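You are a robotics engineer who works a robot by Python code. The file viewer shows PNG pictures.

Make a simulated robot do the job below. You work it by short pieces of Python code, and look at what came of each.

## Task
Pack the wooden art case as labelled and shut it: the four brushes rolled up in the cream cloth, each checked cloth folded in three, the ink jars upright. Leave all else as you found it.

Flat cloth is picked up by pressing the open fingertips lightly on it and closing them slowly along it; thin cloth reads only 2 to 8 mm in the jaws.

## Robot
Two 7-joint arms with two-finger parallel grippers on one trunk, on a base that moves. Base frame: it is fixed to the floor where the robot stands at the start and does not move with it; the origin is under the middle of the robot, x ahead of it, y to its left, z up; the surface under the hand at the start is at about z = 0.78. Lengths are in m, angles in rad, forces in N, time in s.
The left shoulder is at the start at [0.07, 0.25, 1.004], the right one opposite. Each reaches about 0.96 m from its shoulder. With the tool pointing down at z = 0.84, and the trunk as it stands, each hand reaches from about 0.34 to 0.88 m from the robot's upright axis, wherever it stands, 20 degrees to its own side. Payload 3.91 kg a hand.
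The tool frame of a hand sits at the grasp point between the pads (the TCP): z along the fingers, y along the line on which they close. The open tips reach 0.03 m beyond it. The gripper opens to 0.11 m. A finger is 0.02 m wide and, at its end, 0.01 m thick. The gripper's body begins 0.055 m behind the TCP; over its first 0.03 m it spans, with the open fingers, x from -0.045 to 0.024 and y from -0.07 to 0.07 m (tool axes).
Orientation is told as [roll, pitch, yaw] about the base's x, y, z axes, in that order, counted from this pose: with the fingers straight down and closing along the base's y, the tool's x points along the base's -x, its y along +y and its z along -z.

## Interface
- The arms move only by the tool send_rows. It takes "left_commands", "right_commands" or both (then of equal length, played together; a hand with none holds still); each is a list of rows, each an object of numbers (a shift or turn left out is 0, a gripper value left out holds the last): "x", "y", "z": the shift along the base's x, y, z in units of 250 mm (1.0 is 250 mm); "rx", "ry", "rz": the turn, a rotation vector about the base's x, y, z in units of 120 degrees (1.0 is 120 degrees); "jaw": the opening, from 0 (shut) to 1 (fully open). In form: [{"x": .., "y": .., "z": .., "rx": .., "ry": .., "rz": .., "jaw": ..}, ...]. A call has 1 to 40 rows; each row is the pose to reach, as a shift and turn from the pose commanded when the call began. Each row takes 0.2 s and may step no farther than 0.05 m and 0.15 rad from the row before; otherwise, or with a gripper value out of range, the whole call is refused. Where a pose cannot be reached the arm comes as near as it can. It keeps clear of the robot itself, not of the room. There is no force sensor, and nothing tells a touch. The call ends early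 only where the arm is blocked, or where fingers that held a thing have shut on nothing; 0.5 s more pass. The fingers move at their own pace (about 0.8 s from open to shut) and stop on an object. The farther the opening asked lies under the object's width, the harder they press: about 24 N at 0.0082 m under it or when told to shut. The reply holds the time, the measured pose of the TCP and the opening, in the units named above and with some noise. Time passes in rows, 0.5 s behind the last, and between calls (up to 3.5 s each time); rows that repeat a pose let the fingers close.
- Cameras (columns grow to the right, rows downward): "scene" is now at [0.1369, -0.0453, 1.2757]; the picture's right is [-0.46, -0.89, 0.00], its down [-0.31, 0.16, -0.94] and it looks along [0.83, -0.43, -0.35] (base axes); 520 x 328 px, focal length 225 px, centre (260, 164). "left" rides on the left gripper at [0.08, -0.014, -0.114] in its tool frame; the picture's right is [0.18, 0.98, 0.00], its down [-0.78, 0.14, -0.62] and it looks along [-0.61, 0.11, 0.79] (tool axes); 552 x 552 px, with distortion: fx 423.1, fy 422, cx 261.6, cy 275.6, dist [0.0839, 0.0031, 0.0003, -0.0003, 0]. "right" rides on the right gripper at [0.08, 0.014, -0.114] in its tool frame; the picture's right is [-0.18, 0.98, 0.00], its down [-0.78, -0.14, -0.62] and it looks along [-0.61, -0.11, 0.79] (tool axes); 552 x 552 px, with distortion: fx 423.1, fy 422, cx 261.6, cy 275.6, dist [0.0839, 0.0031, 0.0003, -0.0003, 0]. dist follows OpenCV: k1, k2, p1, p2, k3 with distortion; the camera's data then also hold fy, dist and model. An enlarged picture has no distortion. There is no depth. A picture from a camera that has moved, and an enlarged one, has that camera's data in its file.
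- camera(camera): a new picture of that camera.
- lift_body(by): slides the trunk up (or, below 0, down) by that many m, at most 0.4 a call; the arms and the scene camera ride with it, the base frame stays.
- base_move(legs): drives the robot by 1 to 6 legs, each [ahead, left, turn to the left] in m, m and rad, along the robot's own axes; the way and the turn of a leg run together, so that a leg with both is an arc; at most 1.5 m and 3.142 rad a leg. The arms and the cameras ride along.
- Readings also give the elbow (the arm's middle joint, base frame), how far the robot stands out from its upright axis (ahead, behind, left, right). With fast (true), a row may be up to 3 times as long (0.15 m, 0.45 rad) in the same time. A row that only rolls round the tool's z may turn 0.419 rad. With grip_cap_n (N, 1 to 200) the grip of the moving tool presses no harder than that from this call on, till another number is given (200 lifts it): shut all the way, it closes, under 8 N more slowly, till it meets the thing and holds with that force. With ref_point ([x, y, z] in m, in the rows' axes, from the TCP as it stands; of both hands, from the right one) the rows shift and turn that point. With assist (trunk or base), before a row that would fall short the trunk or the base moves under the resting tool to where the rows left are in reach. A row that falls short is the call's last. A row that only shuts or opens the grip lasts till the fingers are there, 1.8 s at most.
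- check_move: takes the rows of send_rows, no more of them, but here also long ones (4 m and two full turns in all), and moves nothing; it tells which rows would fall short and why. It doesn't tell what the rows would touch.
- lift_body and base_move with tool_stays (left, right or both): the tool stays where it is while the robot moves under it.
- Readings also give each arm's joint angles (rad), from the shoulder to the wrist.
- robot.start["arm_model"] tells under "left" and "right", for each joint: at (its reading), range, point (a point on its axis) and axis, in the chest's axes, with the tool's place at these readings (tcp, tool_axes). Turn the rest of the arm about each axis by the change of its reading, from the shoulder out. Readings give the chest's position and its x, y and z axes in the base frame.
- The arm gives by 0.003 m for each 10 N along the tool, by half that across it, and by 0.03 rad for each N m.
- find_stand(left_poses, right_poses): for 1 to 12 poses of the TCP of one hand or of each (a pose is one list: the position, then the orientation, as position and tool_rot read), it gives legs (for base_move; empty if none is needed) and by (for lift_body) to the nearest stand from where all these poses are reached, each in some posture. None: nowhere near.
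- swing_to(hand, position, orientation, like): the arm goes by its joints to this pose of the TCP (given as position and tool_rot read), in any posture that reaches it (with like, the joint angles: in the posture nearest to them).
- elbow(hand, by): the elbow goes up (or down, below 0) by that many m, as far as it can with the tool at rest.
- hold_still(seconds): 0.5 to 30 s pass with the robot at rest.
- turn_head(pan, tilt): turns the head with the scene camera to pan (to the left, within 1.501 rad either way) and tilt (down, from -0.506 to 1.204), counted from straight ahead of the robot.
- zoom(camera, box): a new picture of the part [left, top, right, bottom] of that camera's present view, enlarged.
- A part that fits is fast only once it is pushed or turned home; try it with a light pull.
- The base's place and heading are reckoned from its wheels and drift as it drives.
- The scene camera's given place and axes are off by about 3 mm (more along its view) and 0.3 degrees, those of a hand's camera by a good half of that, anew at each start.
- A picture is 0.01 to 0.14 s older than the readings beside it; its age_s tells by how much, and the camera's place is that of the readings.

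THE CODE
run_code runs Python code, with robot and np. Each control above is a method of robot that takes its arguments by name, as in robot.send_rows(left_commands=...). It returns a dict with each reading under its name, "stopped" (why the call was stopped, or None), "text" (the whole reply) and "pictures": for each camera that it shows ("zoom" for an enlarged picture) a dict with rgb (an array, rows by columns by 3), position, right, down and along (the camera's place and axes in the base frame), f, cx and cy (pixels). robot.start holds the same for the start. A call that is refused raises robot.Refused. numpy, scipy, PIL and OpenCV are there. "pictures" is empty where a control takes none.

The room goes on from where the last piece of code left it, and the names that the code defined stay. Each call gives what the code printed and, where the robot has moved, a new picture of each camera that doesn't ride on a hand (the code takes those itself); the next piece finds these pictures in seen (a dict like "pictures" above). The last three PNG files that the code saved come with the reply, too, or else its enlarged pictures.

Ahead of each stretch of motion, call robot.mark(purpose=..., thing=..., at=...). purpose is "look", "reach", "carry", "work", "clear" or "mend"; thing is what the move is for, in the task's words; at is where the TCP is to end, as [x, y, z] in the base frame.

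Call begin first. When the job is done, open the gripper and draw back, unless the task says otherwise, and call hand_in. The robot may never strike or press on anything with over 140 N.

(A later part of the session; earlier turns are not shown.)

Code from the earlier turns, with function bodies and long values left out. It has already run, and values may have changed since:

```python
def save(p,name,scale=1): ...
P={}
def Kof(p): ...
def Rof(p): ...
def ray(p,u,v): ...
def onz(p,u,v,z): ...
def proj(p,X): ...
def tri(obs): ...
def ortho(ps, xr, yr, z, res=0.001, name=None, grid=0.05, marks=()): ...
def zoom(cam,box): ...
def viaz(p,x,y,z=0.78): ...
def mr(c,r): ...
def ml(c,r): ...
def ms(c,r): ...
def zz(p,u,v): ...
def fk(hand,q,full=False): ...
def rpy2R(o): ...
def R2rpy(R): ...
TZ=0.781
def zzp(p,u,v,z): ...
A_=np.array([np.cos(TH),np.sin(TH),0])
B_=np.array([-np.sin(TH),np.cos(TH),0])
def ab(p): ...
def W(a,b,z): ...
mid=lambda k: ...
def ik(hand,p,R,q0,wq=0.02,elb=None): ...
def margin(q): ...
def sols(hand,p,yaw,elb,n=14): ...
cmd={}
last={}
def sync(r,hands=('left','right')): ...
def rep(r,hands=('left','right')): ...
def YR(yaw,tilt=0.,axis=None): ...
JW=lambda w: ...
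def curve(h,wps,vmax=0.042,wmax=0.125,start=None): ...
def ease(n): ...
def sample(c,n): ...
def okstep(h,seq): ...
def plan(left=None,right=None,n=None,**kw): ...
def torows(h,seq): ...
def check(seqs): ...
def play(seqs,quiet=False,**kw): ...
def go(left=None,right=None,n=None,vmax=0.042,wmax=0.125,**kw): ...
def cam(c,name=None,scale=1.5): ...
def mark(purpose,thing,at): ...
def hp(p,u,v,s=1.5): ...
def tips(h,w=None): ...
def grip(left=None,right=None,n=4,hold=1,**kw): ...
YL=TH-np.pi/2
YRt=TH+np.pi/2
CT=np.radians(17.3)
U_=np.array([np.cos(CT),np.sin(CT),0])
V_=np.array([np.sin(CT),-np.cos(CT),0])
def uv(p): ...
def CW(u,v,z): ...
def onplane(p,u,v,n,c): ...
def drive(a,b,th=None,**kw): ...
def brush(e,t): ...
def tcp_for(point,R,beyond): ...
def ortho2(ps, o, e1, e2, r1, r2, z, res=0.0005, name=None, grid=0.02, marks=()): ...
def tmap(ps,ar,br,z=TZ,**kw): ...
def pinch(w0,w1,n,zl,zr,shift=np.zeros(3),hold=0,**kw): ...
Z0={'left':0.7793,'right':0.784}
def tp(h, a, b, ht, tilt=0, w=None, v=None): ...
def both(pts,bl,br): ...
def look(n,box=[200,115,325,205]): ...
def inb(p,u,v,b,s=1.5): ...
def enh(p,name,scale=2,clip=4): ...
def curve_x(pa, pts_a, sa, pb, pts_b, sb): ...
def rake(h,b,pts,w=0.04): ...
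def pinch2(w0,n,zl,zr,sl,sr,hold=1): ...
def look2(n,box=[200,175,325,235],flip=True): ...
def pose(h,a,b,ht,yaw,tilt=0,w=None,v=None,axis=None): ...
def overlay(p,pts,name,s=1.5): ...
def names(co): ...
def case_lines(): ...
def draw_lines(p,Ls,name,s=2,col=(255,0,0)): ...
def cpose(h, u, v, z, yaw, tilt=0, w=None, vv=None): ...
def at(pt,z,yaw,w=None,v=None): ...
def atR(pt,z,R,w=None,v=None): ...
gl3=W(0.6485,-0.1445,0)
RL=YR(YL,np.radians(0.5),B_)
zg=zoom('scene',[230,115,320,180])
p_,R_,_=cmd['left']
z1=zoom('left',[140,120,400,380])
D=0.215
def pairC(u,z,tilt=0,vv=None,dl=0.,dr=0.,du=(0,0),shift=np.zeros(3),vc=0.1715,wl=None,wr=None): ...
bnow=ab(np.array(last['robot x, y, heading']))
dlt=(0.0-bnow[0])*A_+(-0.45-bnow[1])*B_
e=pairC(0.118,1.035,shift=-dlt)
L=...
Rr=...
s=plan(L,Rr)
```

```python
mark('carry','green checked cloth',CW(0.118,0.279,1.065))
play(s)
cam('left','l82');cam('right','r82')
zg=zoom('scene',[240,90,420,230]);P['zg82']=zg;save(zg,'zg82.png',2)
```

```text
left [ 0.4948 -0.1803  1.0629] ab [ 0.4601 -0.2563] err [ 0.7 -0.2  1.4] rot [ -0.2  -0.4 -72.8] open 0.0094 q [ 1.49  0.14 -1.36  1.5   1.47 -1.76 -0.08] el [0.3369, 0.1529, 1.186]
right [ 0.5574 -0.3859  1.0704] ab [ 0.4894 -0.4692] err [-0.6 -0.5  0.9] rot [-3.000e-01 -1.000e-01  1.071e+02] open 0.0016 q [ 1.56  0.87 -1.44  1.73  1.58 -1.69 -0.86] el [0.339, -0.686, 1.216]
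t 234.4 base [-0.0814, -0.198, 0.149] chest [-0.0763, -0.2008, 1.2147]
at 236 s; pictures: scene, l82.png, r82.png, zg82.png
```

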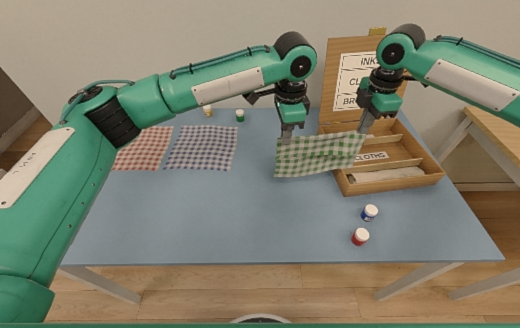

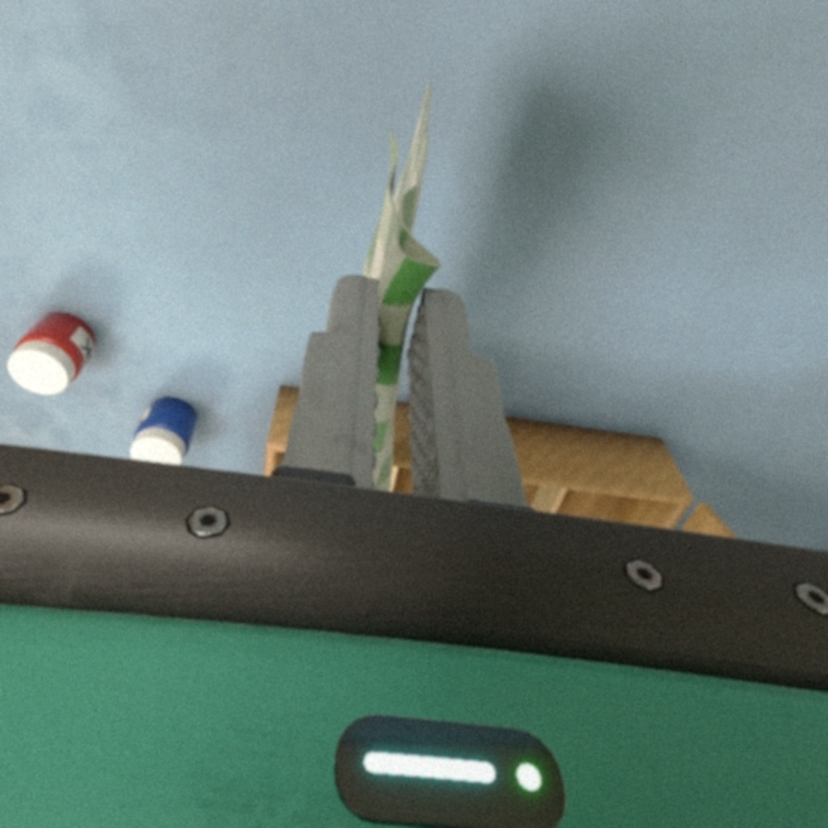

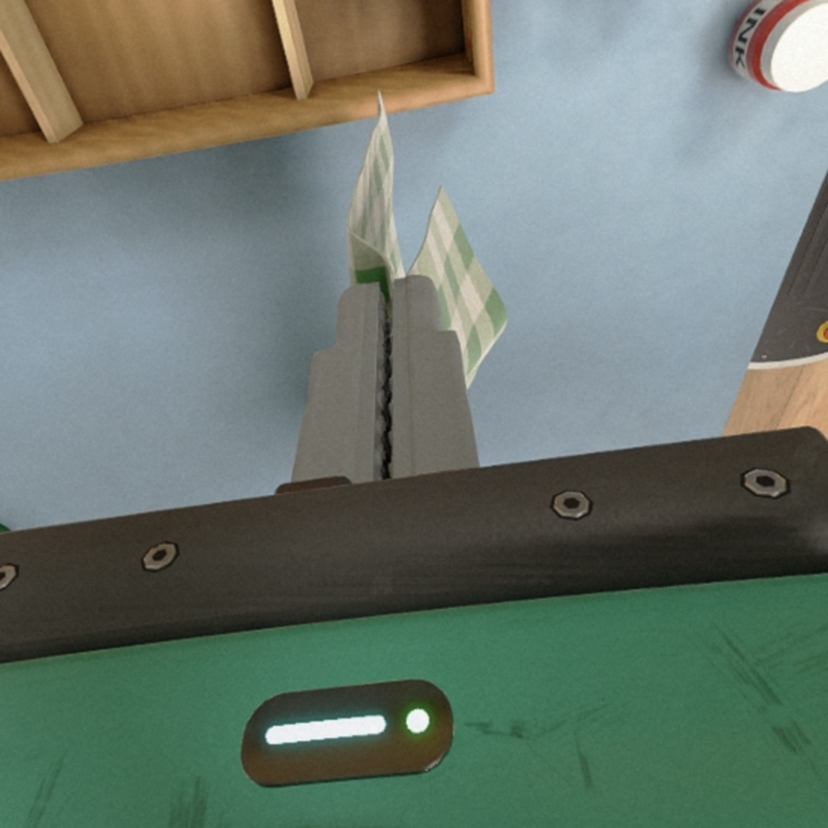

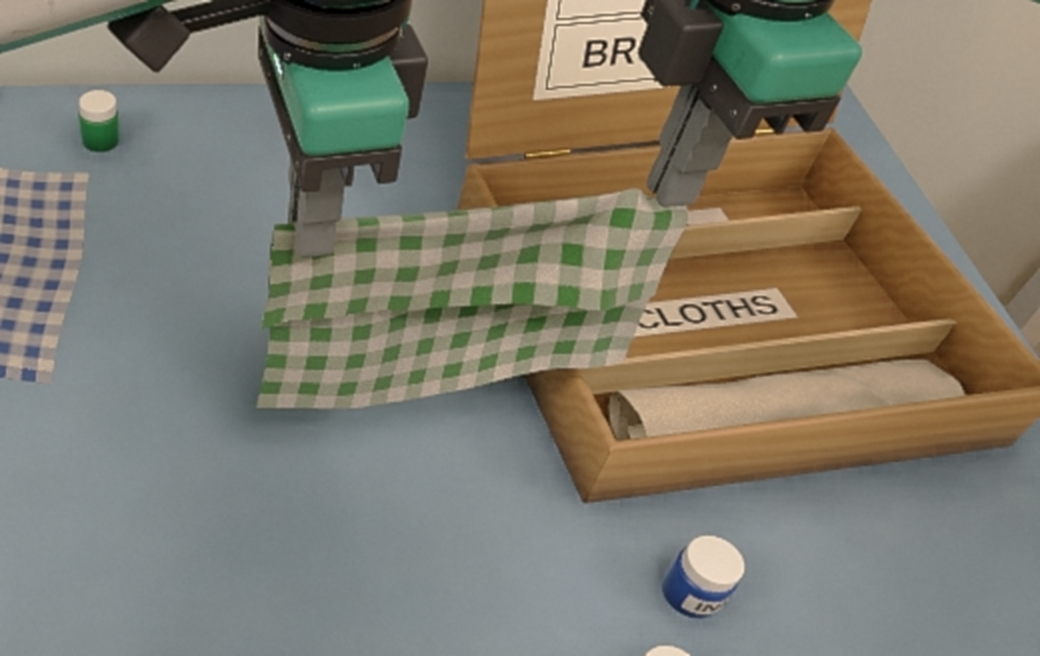

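```python
zg=P['zg82']
for nm,h,(u,v),(x,y) in [('L long','left',(429,86),(258,407)),('L short','left',(391,132),(263,326)),('R long','right',(379,91),(624,364)),('R short','right',(441,186),(640,303))]:
    X,res=tri([hp(P[h[0]+'82'],u,v),zz(zg,x,y)]);t=tips(h).mean(0)
    print(nm,'rel tips u,v,z',np.round([(X-t)@U_,(X-t)@V_,X[2]-t[2]],4),'z',round(X[2],4),res)
z2=zoom('right',[190,110,350,270]);save(z2,'zr82.png',1.6)
z3=zoom('scene',[270,105,380,185]);P['zs82']=z3;save(z3,'zs82.png',2)
```

```text
L long rel tips u,v,z [ 0.0099 -0.0213 -0.1639] z 0.869 [0.0002 0.0002]
L short rel tips u,v,z [-0.0071 -0.0265 -0.0617] z 0.9712 [0.0005 0.0005]
R long rel tips u,v,z [ 0.0019  0.0204 -0.1593] z 0.8811 [0.0011 0.0011]
R short rel tips u,v,z [-0.0154  0.0011 -0.0798] z 0.9606 [0.0027 0.0027]
at 236 s; pictures: zr82.png, zs82.png
```

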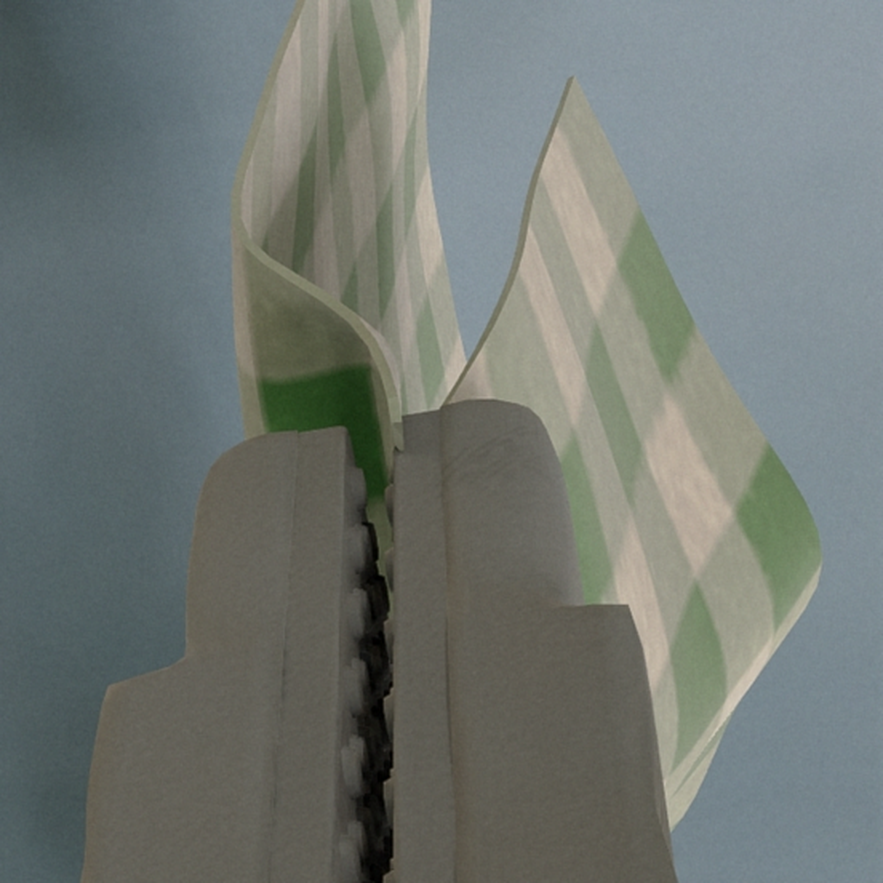

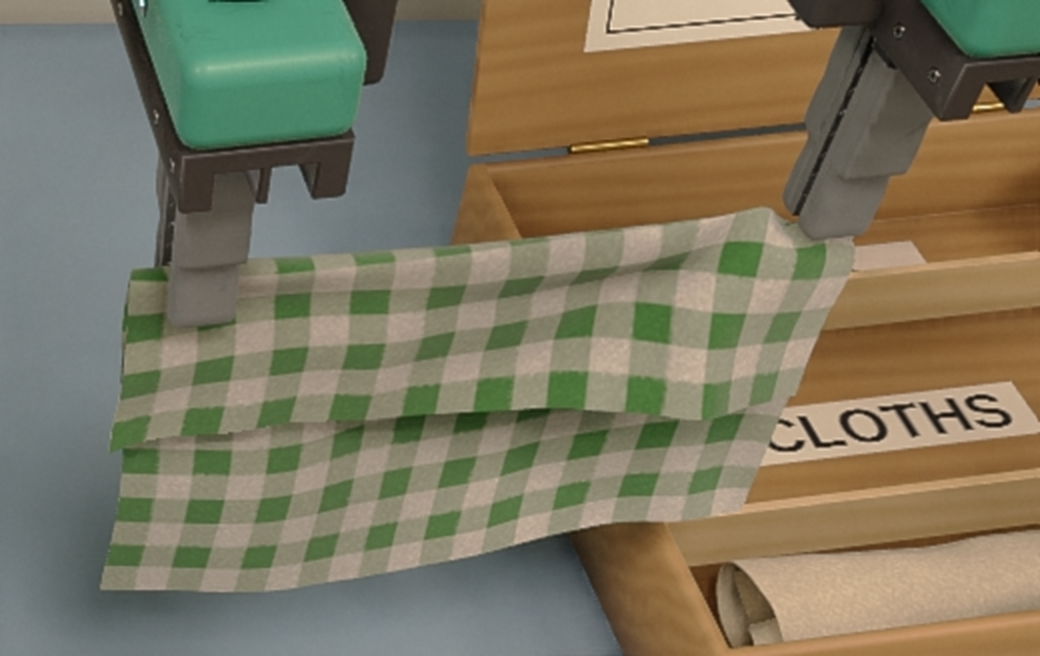

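```python
mark('carry','green checked cloth',CW(0.118,0.279,1.065))
r=drive(0.0,-0.45)
for h in ('left','right'):
    print(h,uv(tips(h).mean(0)))
    p=cam(h);P[h[0]+'83']=p;draw_lines(p,case_lines(),h[0]+'83.png',1.5)
zc=zoom('scene',[220,110,440,250]);P['zc83']=zc;draw_lines(zc,case_lines(),'zc83.png')
```

```text
left [ 0.6429 -0.4165  1.0628] ab [ 0.5689 -0.5129] err [0. 0. 0.] rot [ -0.1  -0.4 -72.3] open 0.0094 q [ 1.49  0.14 -1.36  1.5   1.47 -1.76 -0.07] el [0.4829, -0.0849, 1.1861]
right [ 0.7081 -0.6211  1.071 ] ab [ 0.601  -0.7253] err [0. 0. 0.] rot [-2.000e-01 -1.000e-01  1.078e+02] open 0.0016 q [ 1.56  0.87 -1.44  1.73  1.58 -1.7  -0.86] el [0.492, -0.9231, 1.216]
t 238.3 base [0.068, -0.4407, 0.163] chest [0.0724, -0.4419, 1.2146]
leg [ 0.113 -0.267  0.01 ] base ab [-0.0026 -0.4459]
left [0.1173 0.0535 1.0328]
right [0.1189 0.268  1.041 ]
at 239 s; pictures: scene, l83.png, r83.png, zc83.png
```

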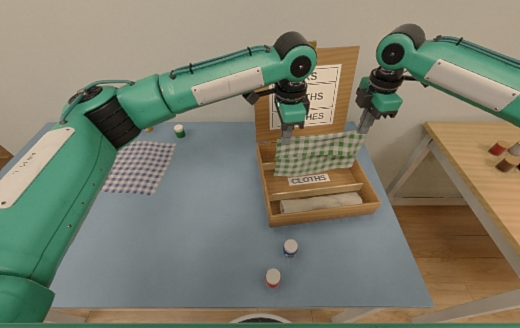

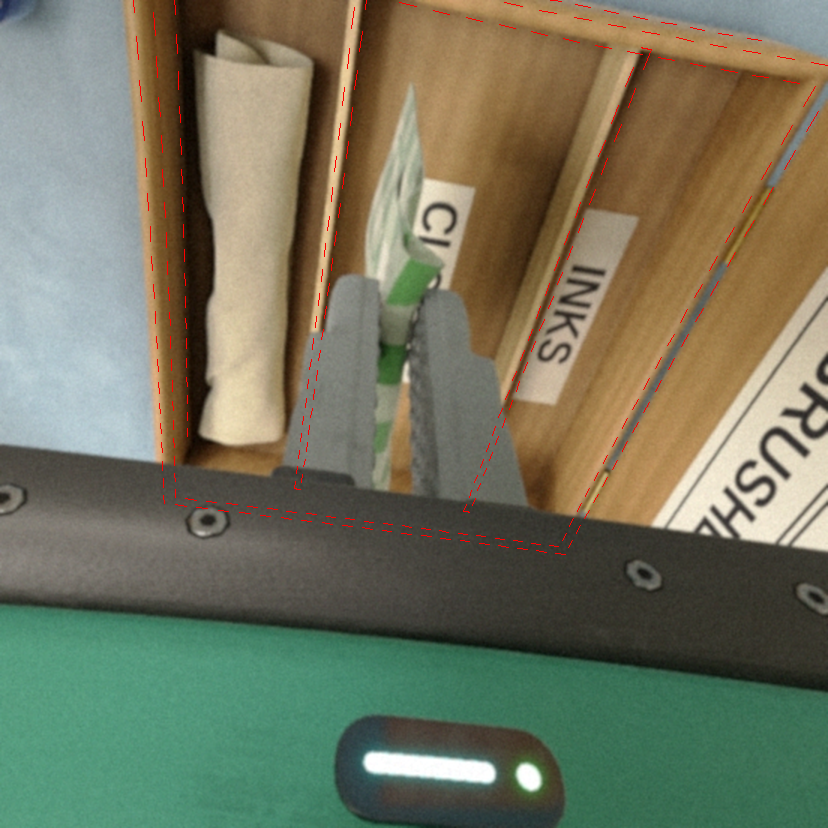

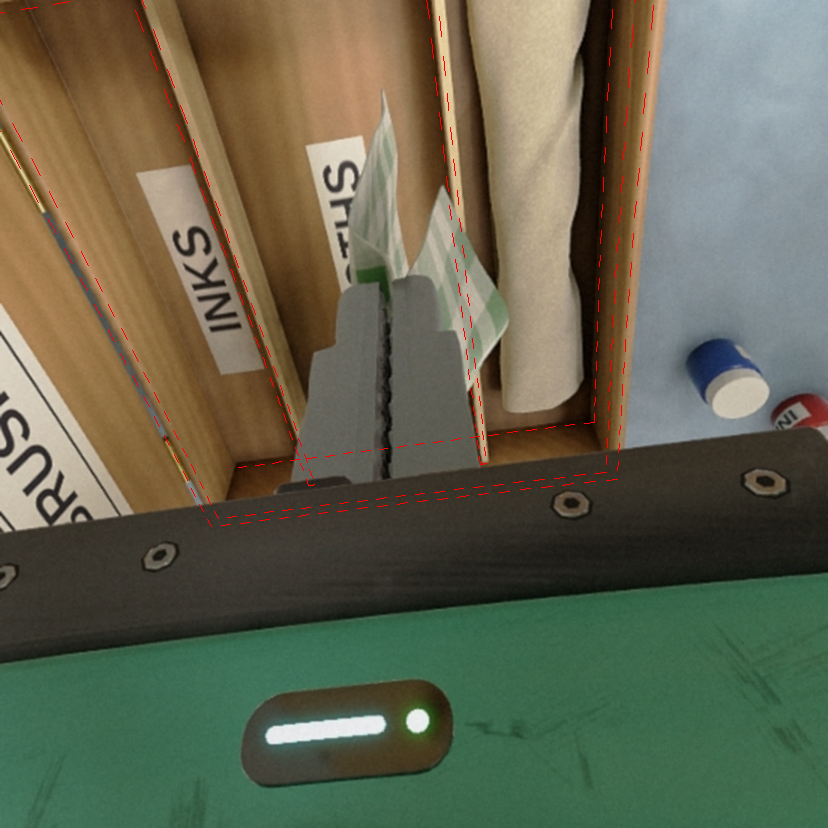

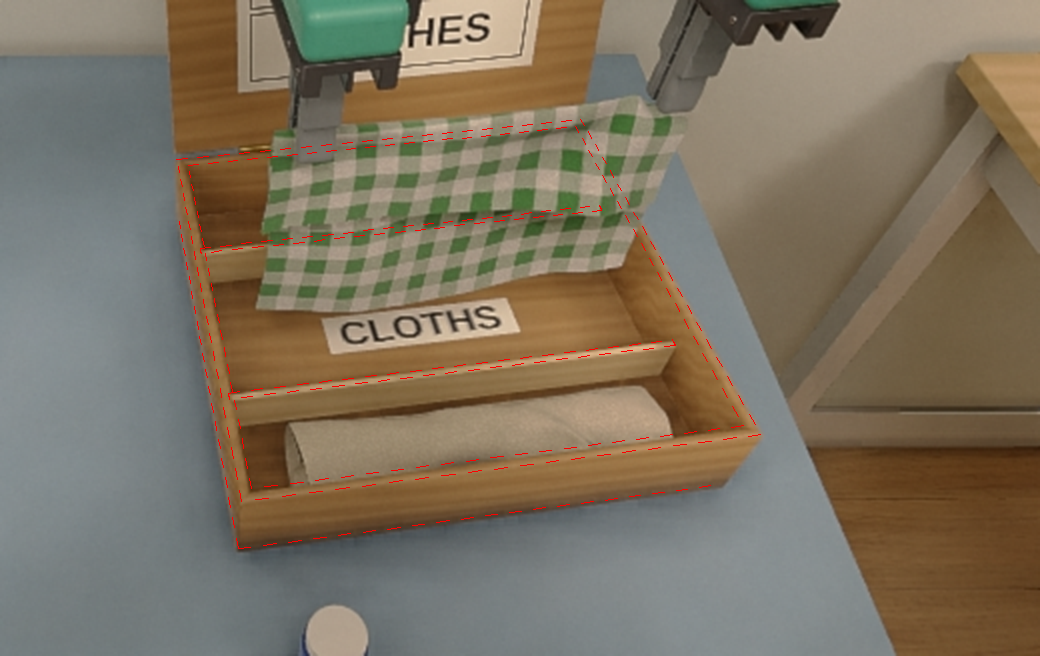

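```python
def pplan(items,**kw):
    return plan([i[0] for i in items],[i[1] for i in items],**kw)
it=[pairC(0.120,0.985,0,0.025,0.002,-0.002),pairC(0.124,0.953,0,0.018,0.003,-0.003),pairC(0.145,0.930,0,0.017,0.002,-0.002),pairC(0.18,0.895,0,0.017),pairC(0.211,0.864,0,0.017,-0.002,0.002)]
s=pplan(it);check(s)
mark('work','green checked cloth',it[-1][1][0])
play(s)
def look3(n,box=[245,160,385,240]):
    cam('left','l%s'%n);cam('right','r%s'%n)
    z=zoom('scene',box);P['z%s'%n]=z;save(z,'z%s.png'%n,2)
look3(84,[245,145,385,225])
```

```text
13 rows: every row is in reach
left [ 0.7367 -0.3991  0.8879] ab [ 0.6643 -0.5106] err [ 1.2 -0.2 -0.6] rot [ -0.1   0.2 -72.7] open 0.0092 q [ 1.31  0.03 -1.49  1.06  1.3  -1.5  -0.4 ] el [0.479, -0.1299, 1.1119]
right [ 0.7997 -0.6041  0.9003] ab [ 0.6941 -0.723 ] err [ 0.3  0.  -0.2] rot [  0.    0.2 107.2] open 0.0016 q [ 1.35  0.67 -1.52  1.32  1.42 -1.44 -1.06] el [0.5279, -0.8559, 1.145]
t 242.8 base [0.068, -0.4407, 0.163] chest [0.0731, -0.4421, 1.2149]
at 243 s; pictures: scene, l84.png, r84.png, z84.png
```

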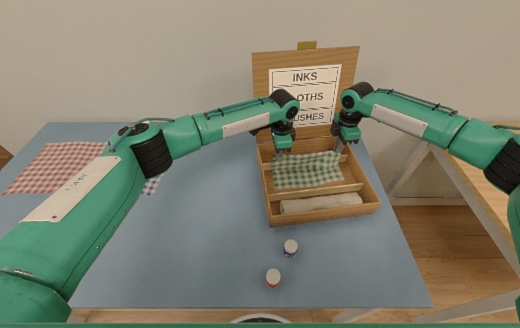

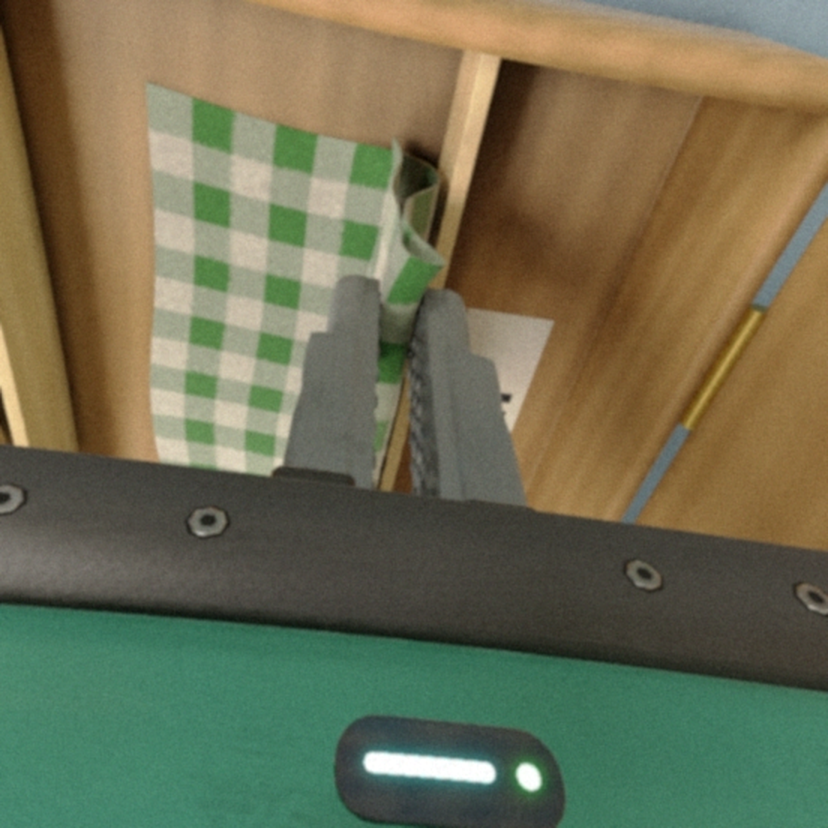

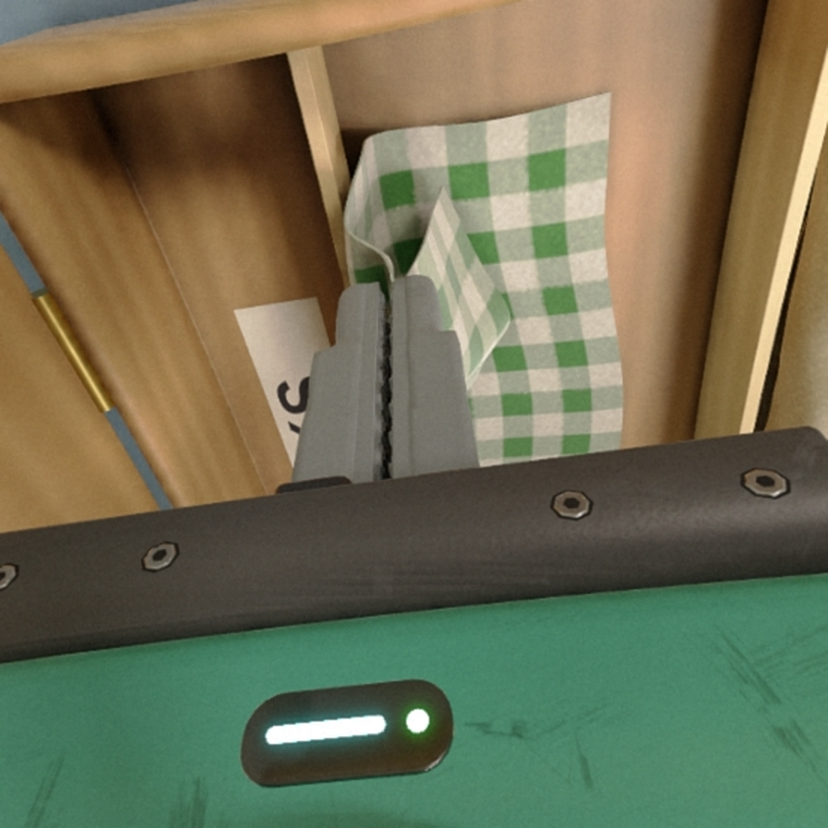

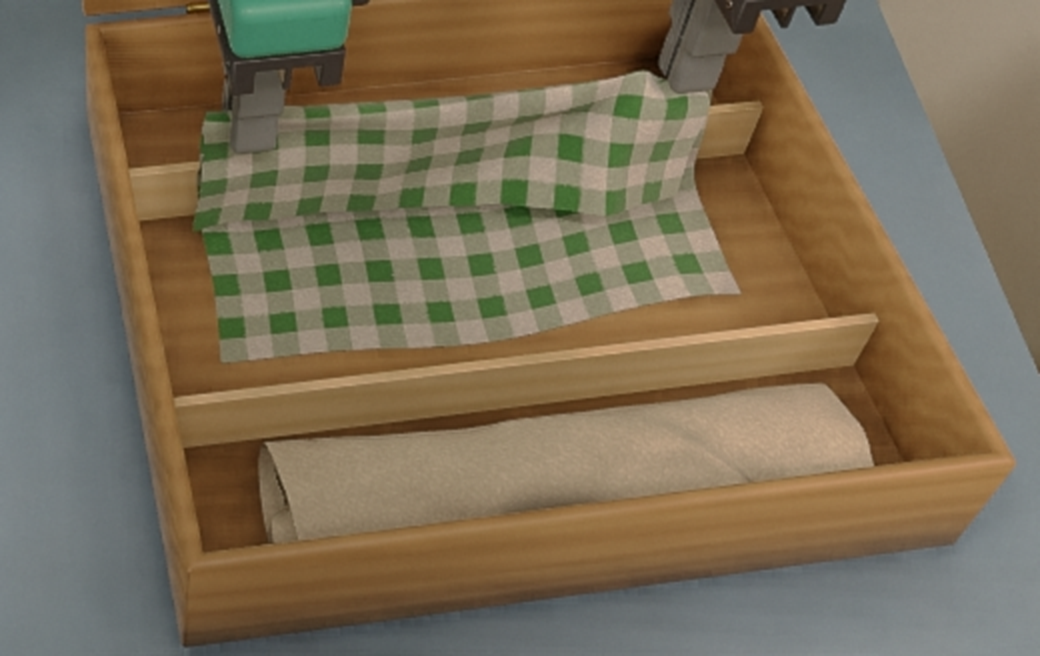

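```python
zl=0.789+Z0['left']-TZ;zr=0.789+Z0['right']-TZ
print('L corner',uv(onz(*hp(P['l84'],147,84),zl)),'6 cells',uv(onz(*hp(P['l84'],392,148),zl)),'foot',uv(onz(*hp(P['l84'],437,170),zl+0.008)))
print('R corner',uv(onz(*hp(P['r84'],611,92),zr)),'4 cells',uv(onz(*hp(P['r84'],445,126),zr)),'foot',uv(onz(*hp(P['r84'],368,137),zr+0.003)))
for q in [(221,361),(350,352),(500,340),(620,310),(738,293)]: print(uv(zzp(P['z84'],*q,0.789)))
z2=zoom('left',[200,60,340,200]);save(z2,'zl84.png',1.4)
z2=zoom('right',[210,60,350,200]);save(z2,'zr84.png',1.4)
```

```text
L corner [0.132  0.0403 0.7855] 6 cells [0.2073 0.044  0.7855] foot [0.2221 0.0458 0.7935]
R corner [0.1381 0.3014 0.7935] 4 cells [0.1897 0.3018 0.7935] foot [0.2146 0.3039 0.7965]
[0.1331 0.0399 0.789 ]
[0.1296 0.1013 0.789 ]
[0.1264 0.1737 0.789 ]
[0.1354 0.2363 0.789 ]
[0.1371 0.2967 0.789 ]
at 243 s; pictures: zl84.png, zr84.png
```

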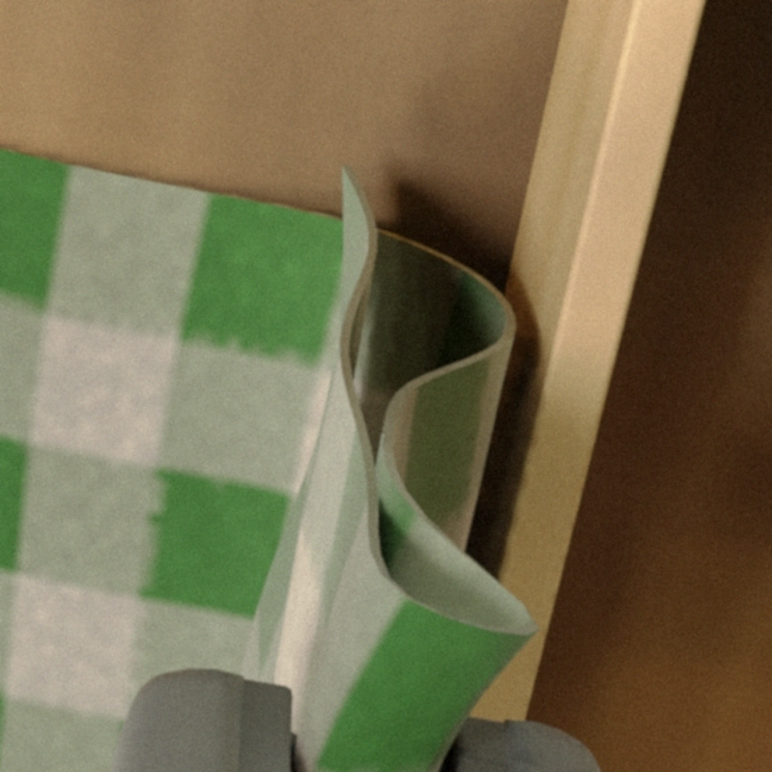

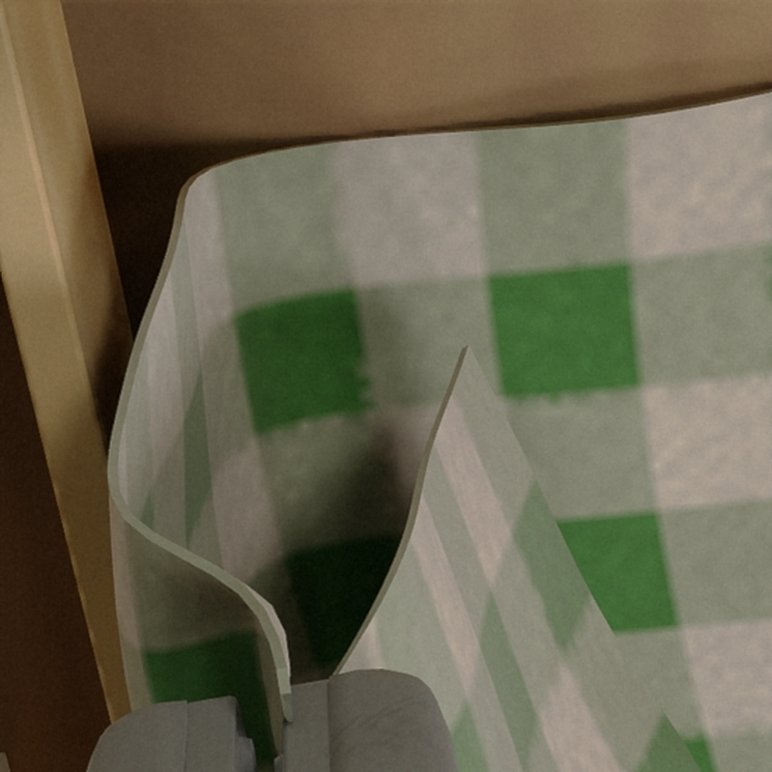

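```python
it=[pairC(0.204,0.861,26,0.012,-0.002,0.002),pairC(0.186,0.844,32,0.014,-0.002,0.002,du=(0.002,-0.002)),pairC(0.165,0.823,32,0.014,-0.001,0.001,du=(0.004,-0.004)),pairC(0.149,0.810,32,0.012,du=(0.006,-0.006))]
s=pplan(it);check(s)
mark('work','green checked cloth',it[-1][1][0])
play(s)
look3(85,[245,145,385,225])
```

```text
11 rows: every row is in reach
left [ 0.6672 -0.4201  0.8318] ab [ 0.5924 -0.5203] err [ 0.4  0.1 -0.1] rot [ 31.9   0.2 -72.8] open 0.0094 q [ 1.25  0.1  -1.77  1.53  0.69 -1.41  0.18] el [0.4669, -0.104, 1.0861]
right [ 0.7196 -0.6294  0.8399] ab [ 0.611  -0.7353] err [ 0.3 -0.3 -0. ] rot [-31.9  -0.2 107.4] open 0.0016 q [ 1.11  0.99 -1.55  1.87  0.74 -0.94 -0.58] el [0.4362, -0.963, 1.1099]
t 245.8 base [0.068, -0.4407, 0.163] chest [0.072, -0.4425, 1.2141]
at 246 s; pictures: scene, l85.png, r85.png, z85.png
```

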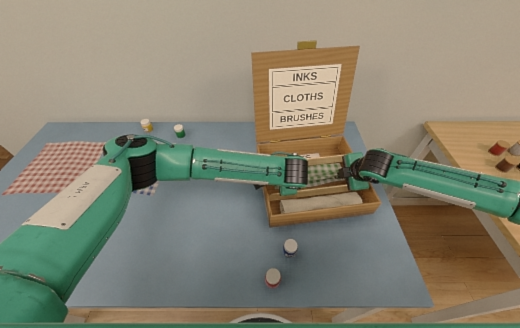

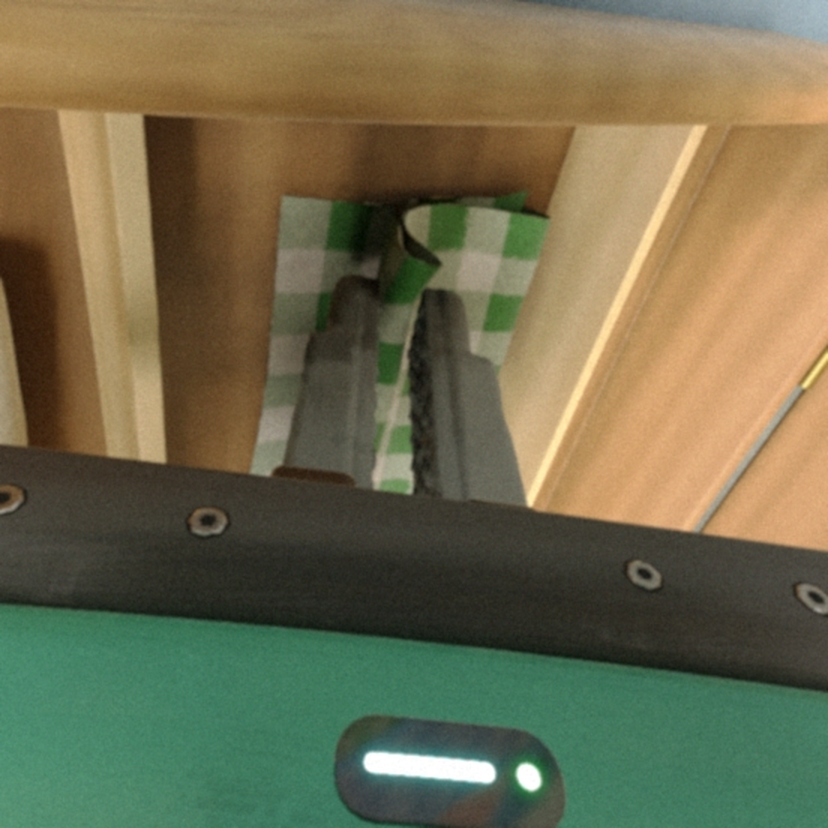

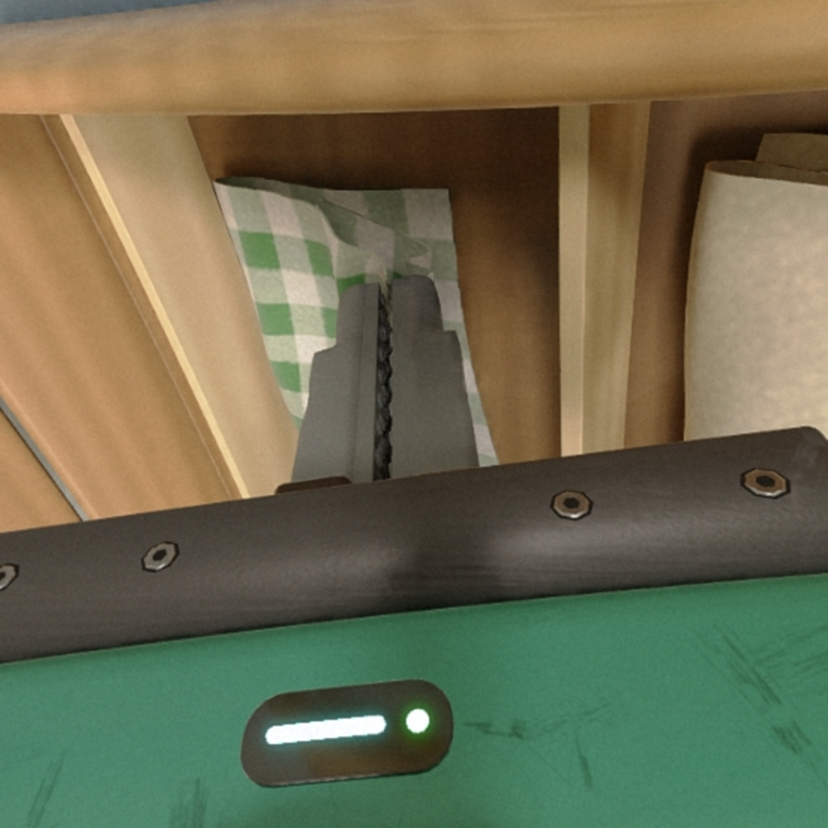

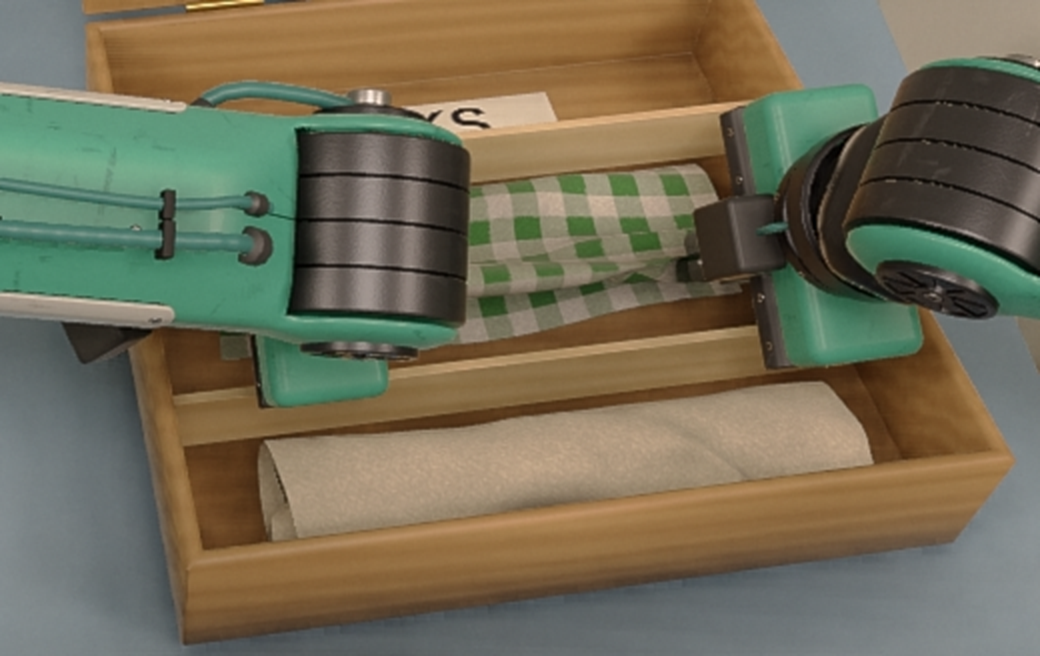

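```python
z2=zoom('left',[180,90,380,290]);P['zl85']=z2;save(z2,'zl85.png',1.6)
z2=zoom('right',[130,80,330,280]);P['zr85']=z2;save(z2,'zr85.png',1.6)
z2=zoom('scene',[300,155,350,195]);P['zs85']=z2;save(z2,'zs85.png',2)
print('L corner',uv(onz(*hp(P['l85'],282,196),zl)),'flap corner',uv(onz(*hp(P['l85'],526,192),zl+0.004)),'fold',uv(onz(*hp(P['l85'],549,217),zl+0.008)))
print('R corner',uv(onz(*hp(P['r85'],449,189),zr)),'fold',uv(onz(*hp(P['r85'],216,181),zr+0.006)))
```

```text
L corner [0.1318 0.0398 0.7855] flap corner [0.2057 0.0399 0.7895] fold [0.214  0.046  0.7935]
R corner [0.1348 0.3039 0.7935] fold [0.2091 0.3061 0.7995]
at 246 s; pictures: zl85.png, zr85.png, zs85.png
```

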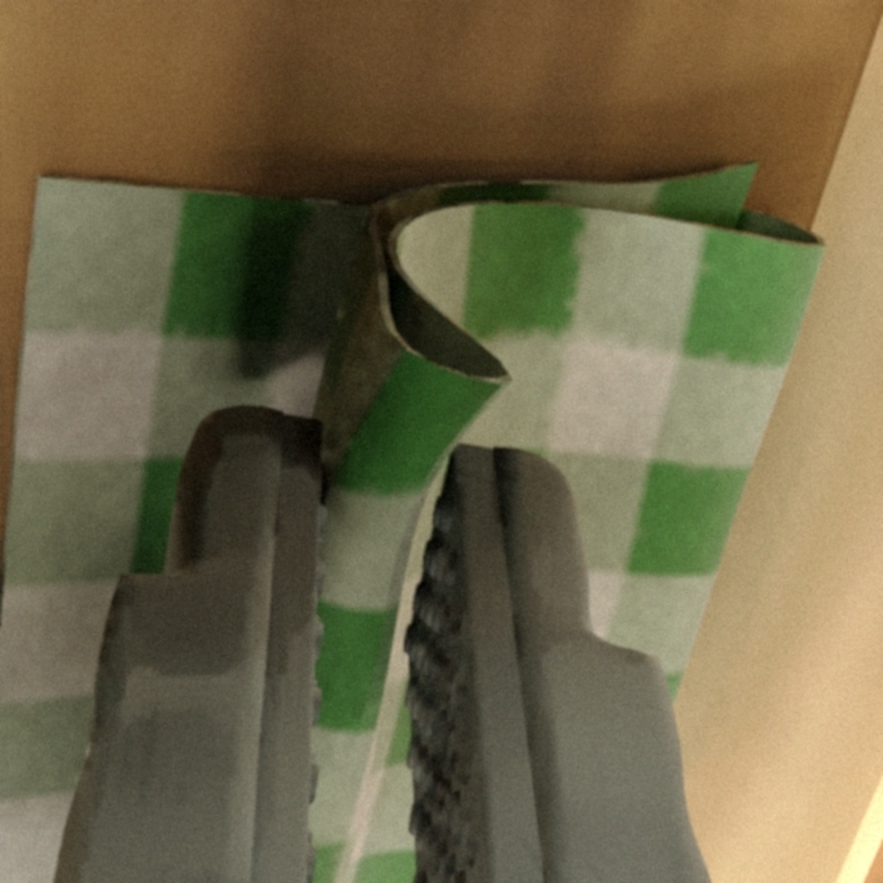

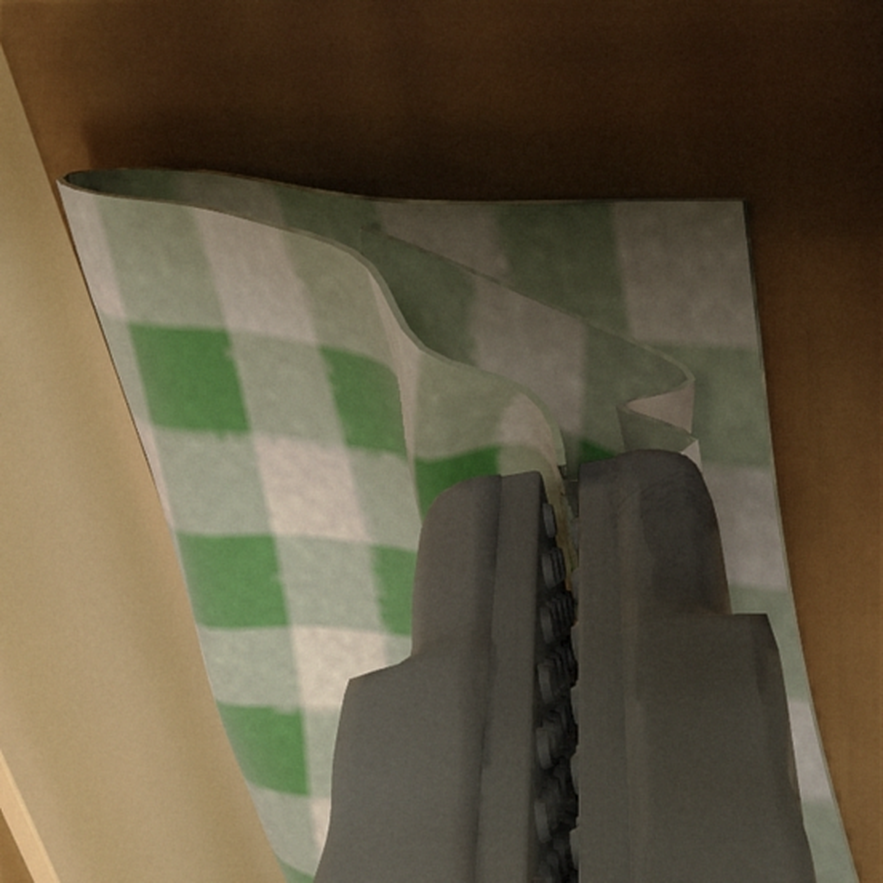

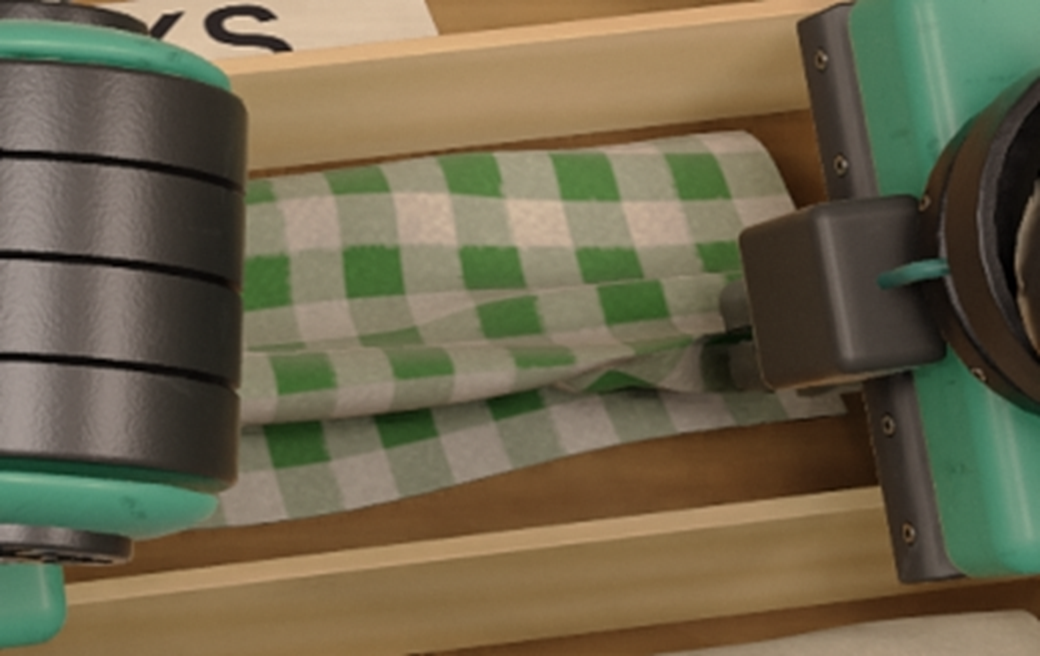

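```python
D=0.217
it=[pairC(0.137,0.811,32,0.006,du=(0.005,-0.005))]
s=pplan(it)
play(s,quiet=True)
def release(w,back=0.006,n=3,out=0.035,fw=0.004):
    seqs={}
    for h in ('left','right'):
        p_,R_,j_=cmd[h];y=R_[:,1]*np.sign(R_[:,1]@U_);w0=last[h+'_opening'];q=[]
        for i in range(1,n+1): q.append((p_+y*back*i/n,R_,JW(w0+(w-w0)*i/n)))
        q.append(q[-1]);pe=q[-1][0]
        for f in (0.15,0.5,1.0): q.append((pe-R_[:,2]*out*f-U_*fw*f,R_,JW(w)))
        seqs[h]=q
    return seqs
mark('clear','green checked cloth',cmd['right'][0]+[0,0,0.03])
play(release(0.026))
look3(86,[245,145,385,225])
```

```text
left [ 0.6384 -0.4276  0.8653] ab [ 0.5627 -0.5232] err [ 0.9  0.7 -0.5] rot [ 32.2   0.2 -72.8] open 0.0265 q [ 1.28  0.11 -1.74  1.65  0.7  -1.52  0.23] el [0.4689, -0.0991, 1.0972]
right [ 0.6925 -0.6385  0.8738] ab [ 0.5828 -0.74  ] err [ 0.1 -0.  -0. ] rot [-3.190e+01  1.000e-01  1.074e+02] open 0.026 q [ 1.15  1.07 -1.55  1.99  0.75 -1.   -0.55] el [0.4209, -0.9828, 1.13]
t 248.9 base [0.068, -0.4407, 0.163] chest [0.0723, -0.4426, 1.2152]
at 249 s; pictures: scene, l86.png, r86.png, z86.png
```

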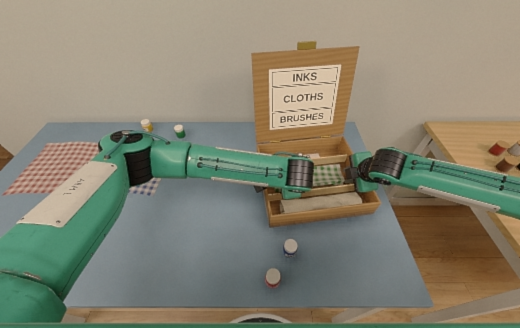

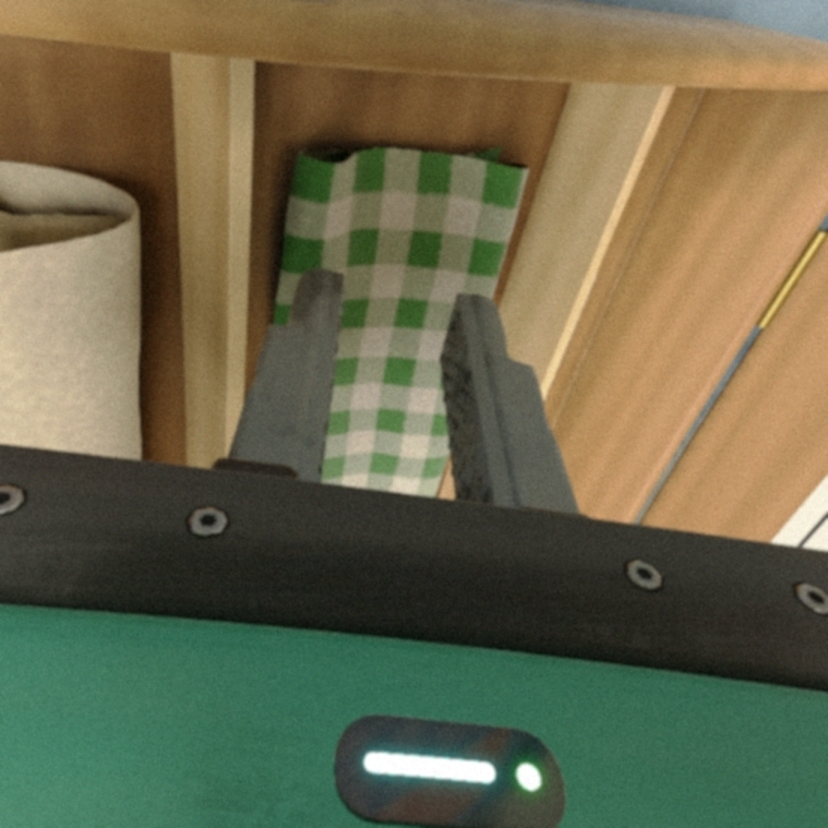

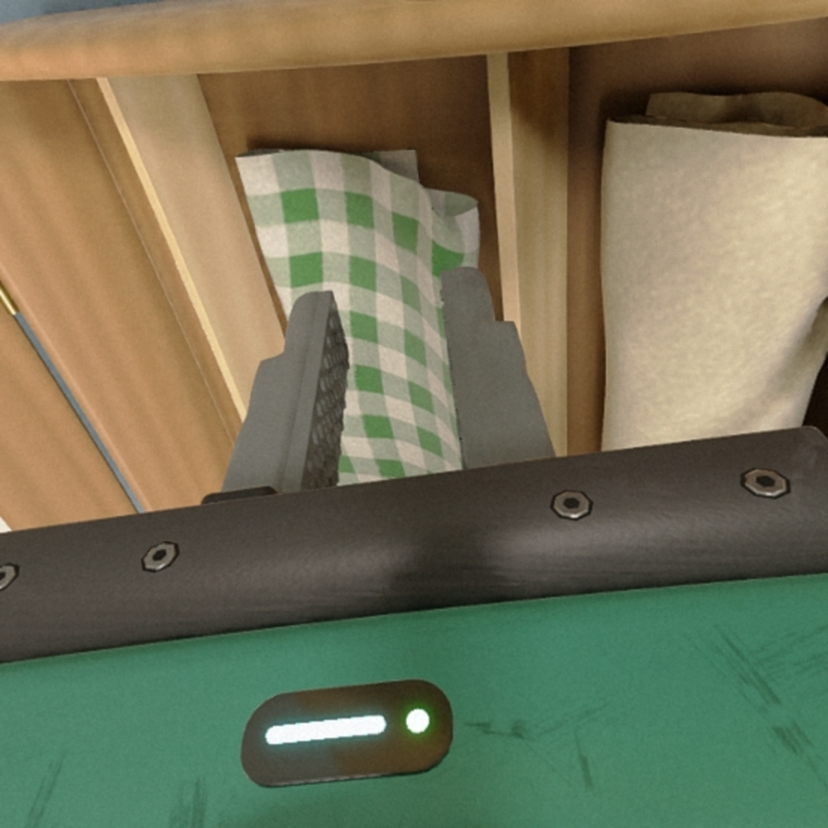

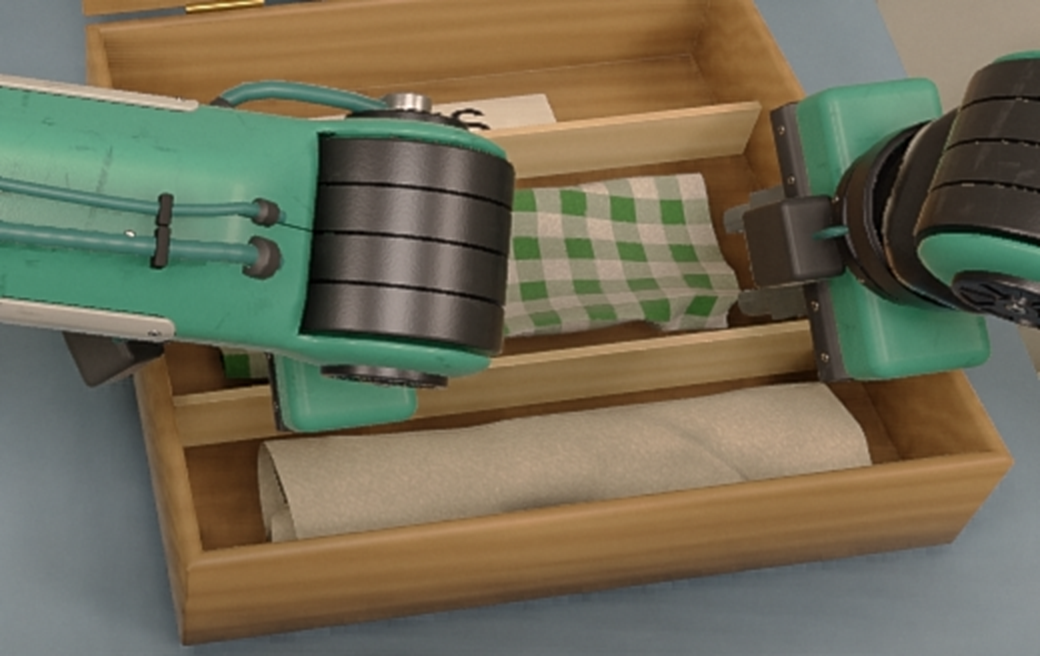

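```python
z2=zoom('left',[170,70,370,270]);P['zl86']=z2;save(z2,'zl86.png',1.6)
z2=zoom('right',[140,70,340,270]);P['zr86']=z2;save(z2,'zr86.png',1.6)
print('L front',uv(onz(*hp(P['l86'],298,153),zl+0.008)),'flap corner',uv(onz(*hp(P['l86'],501,148),zl+0.004)),'fold',uv(onz(*hp(P['l86'],529,168),zl+0.008)))
print('R bottom corner',uv(onz(*hp(P['r86'],416,150),zr)),'fold',uv(onz(*hp(P['r86'],236,157),zr+0.006)),'front',uv(onz(*hp(P['r86'],478,203),zr+0.006)))
```

```text
L front [0.1187 0.0378 0.7935] flap corner [0.1948 0.0379 0.7895] fold [0.2063 0.0432 0.7935]
R bottom corner [0.1356 0.3027 0.7935] fold [0.2061 0.3021 0.7995] front [0.1133 0.2898 0.7995]
at 249 s; pictures: zl86.png, zr86.png
```

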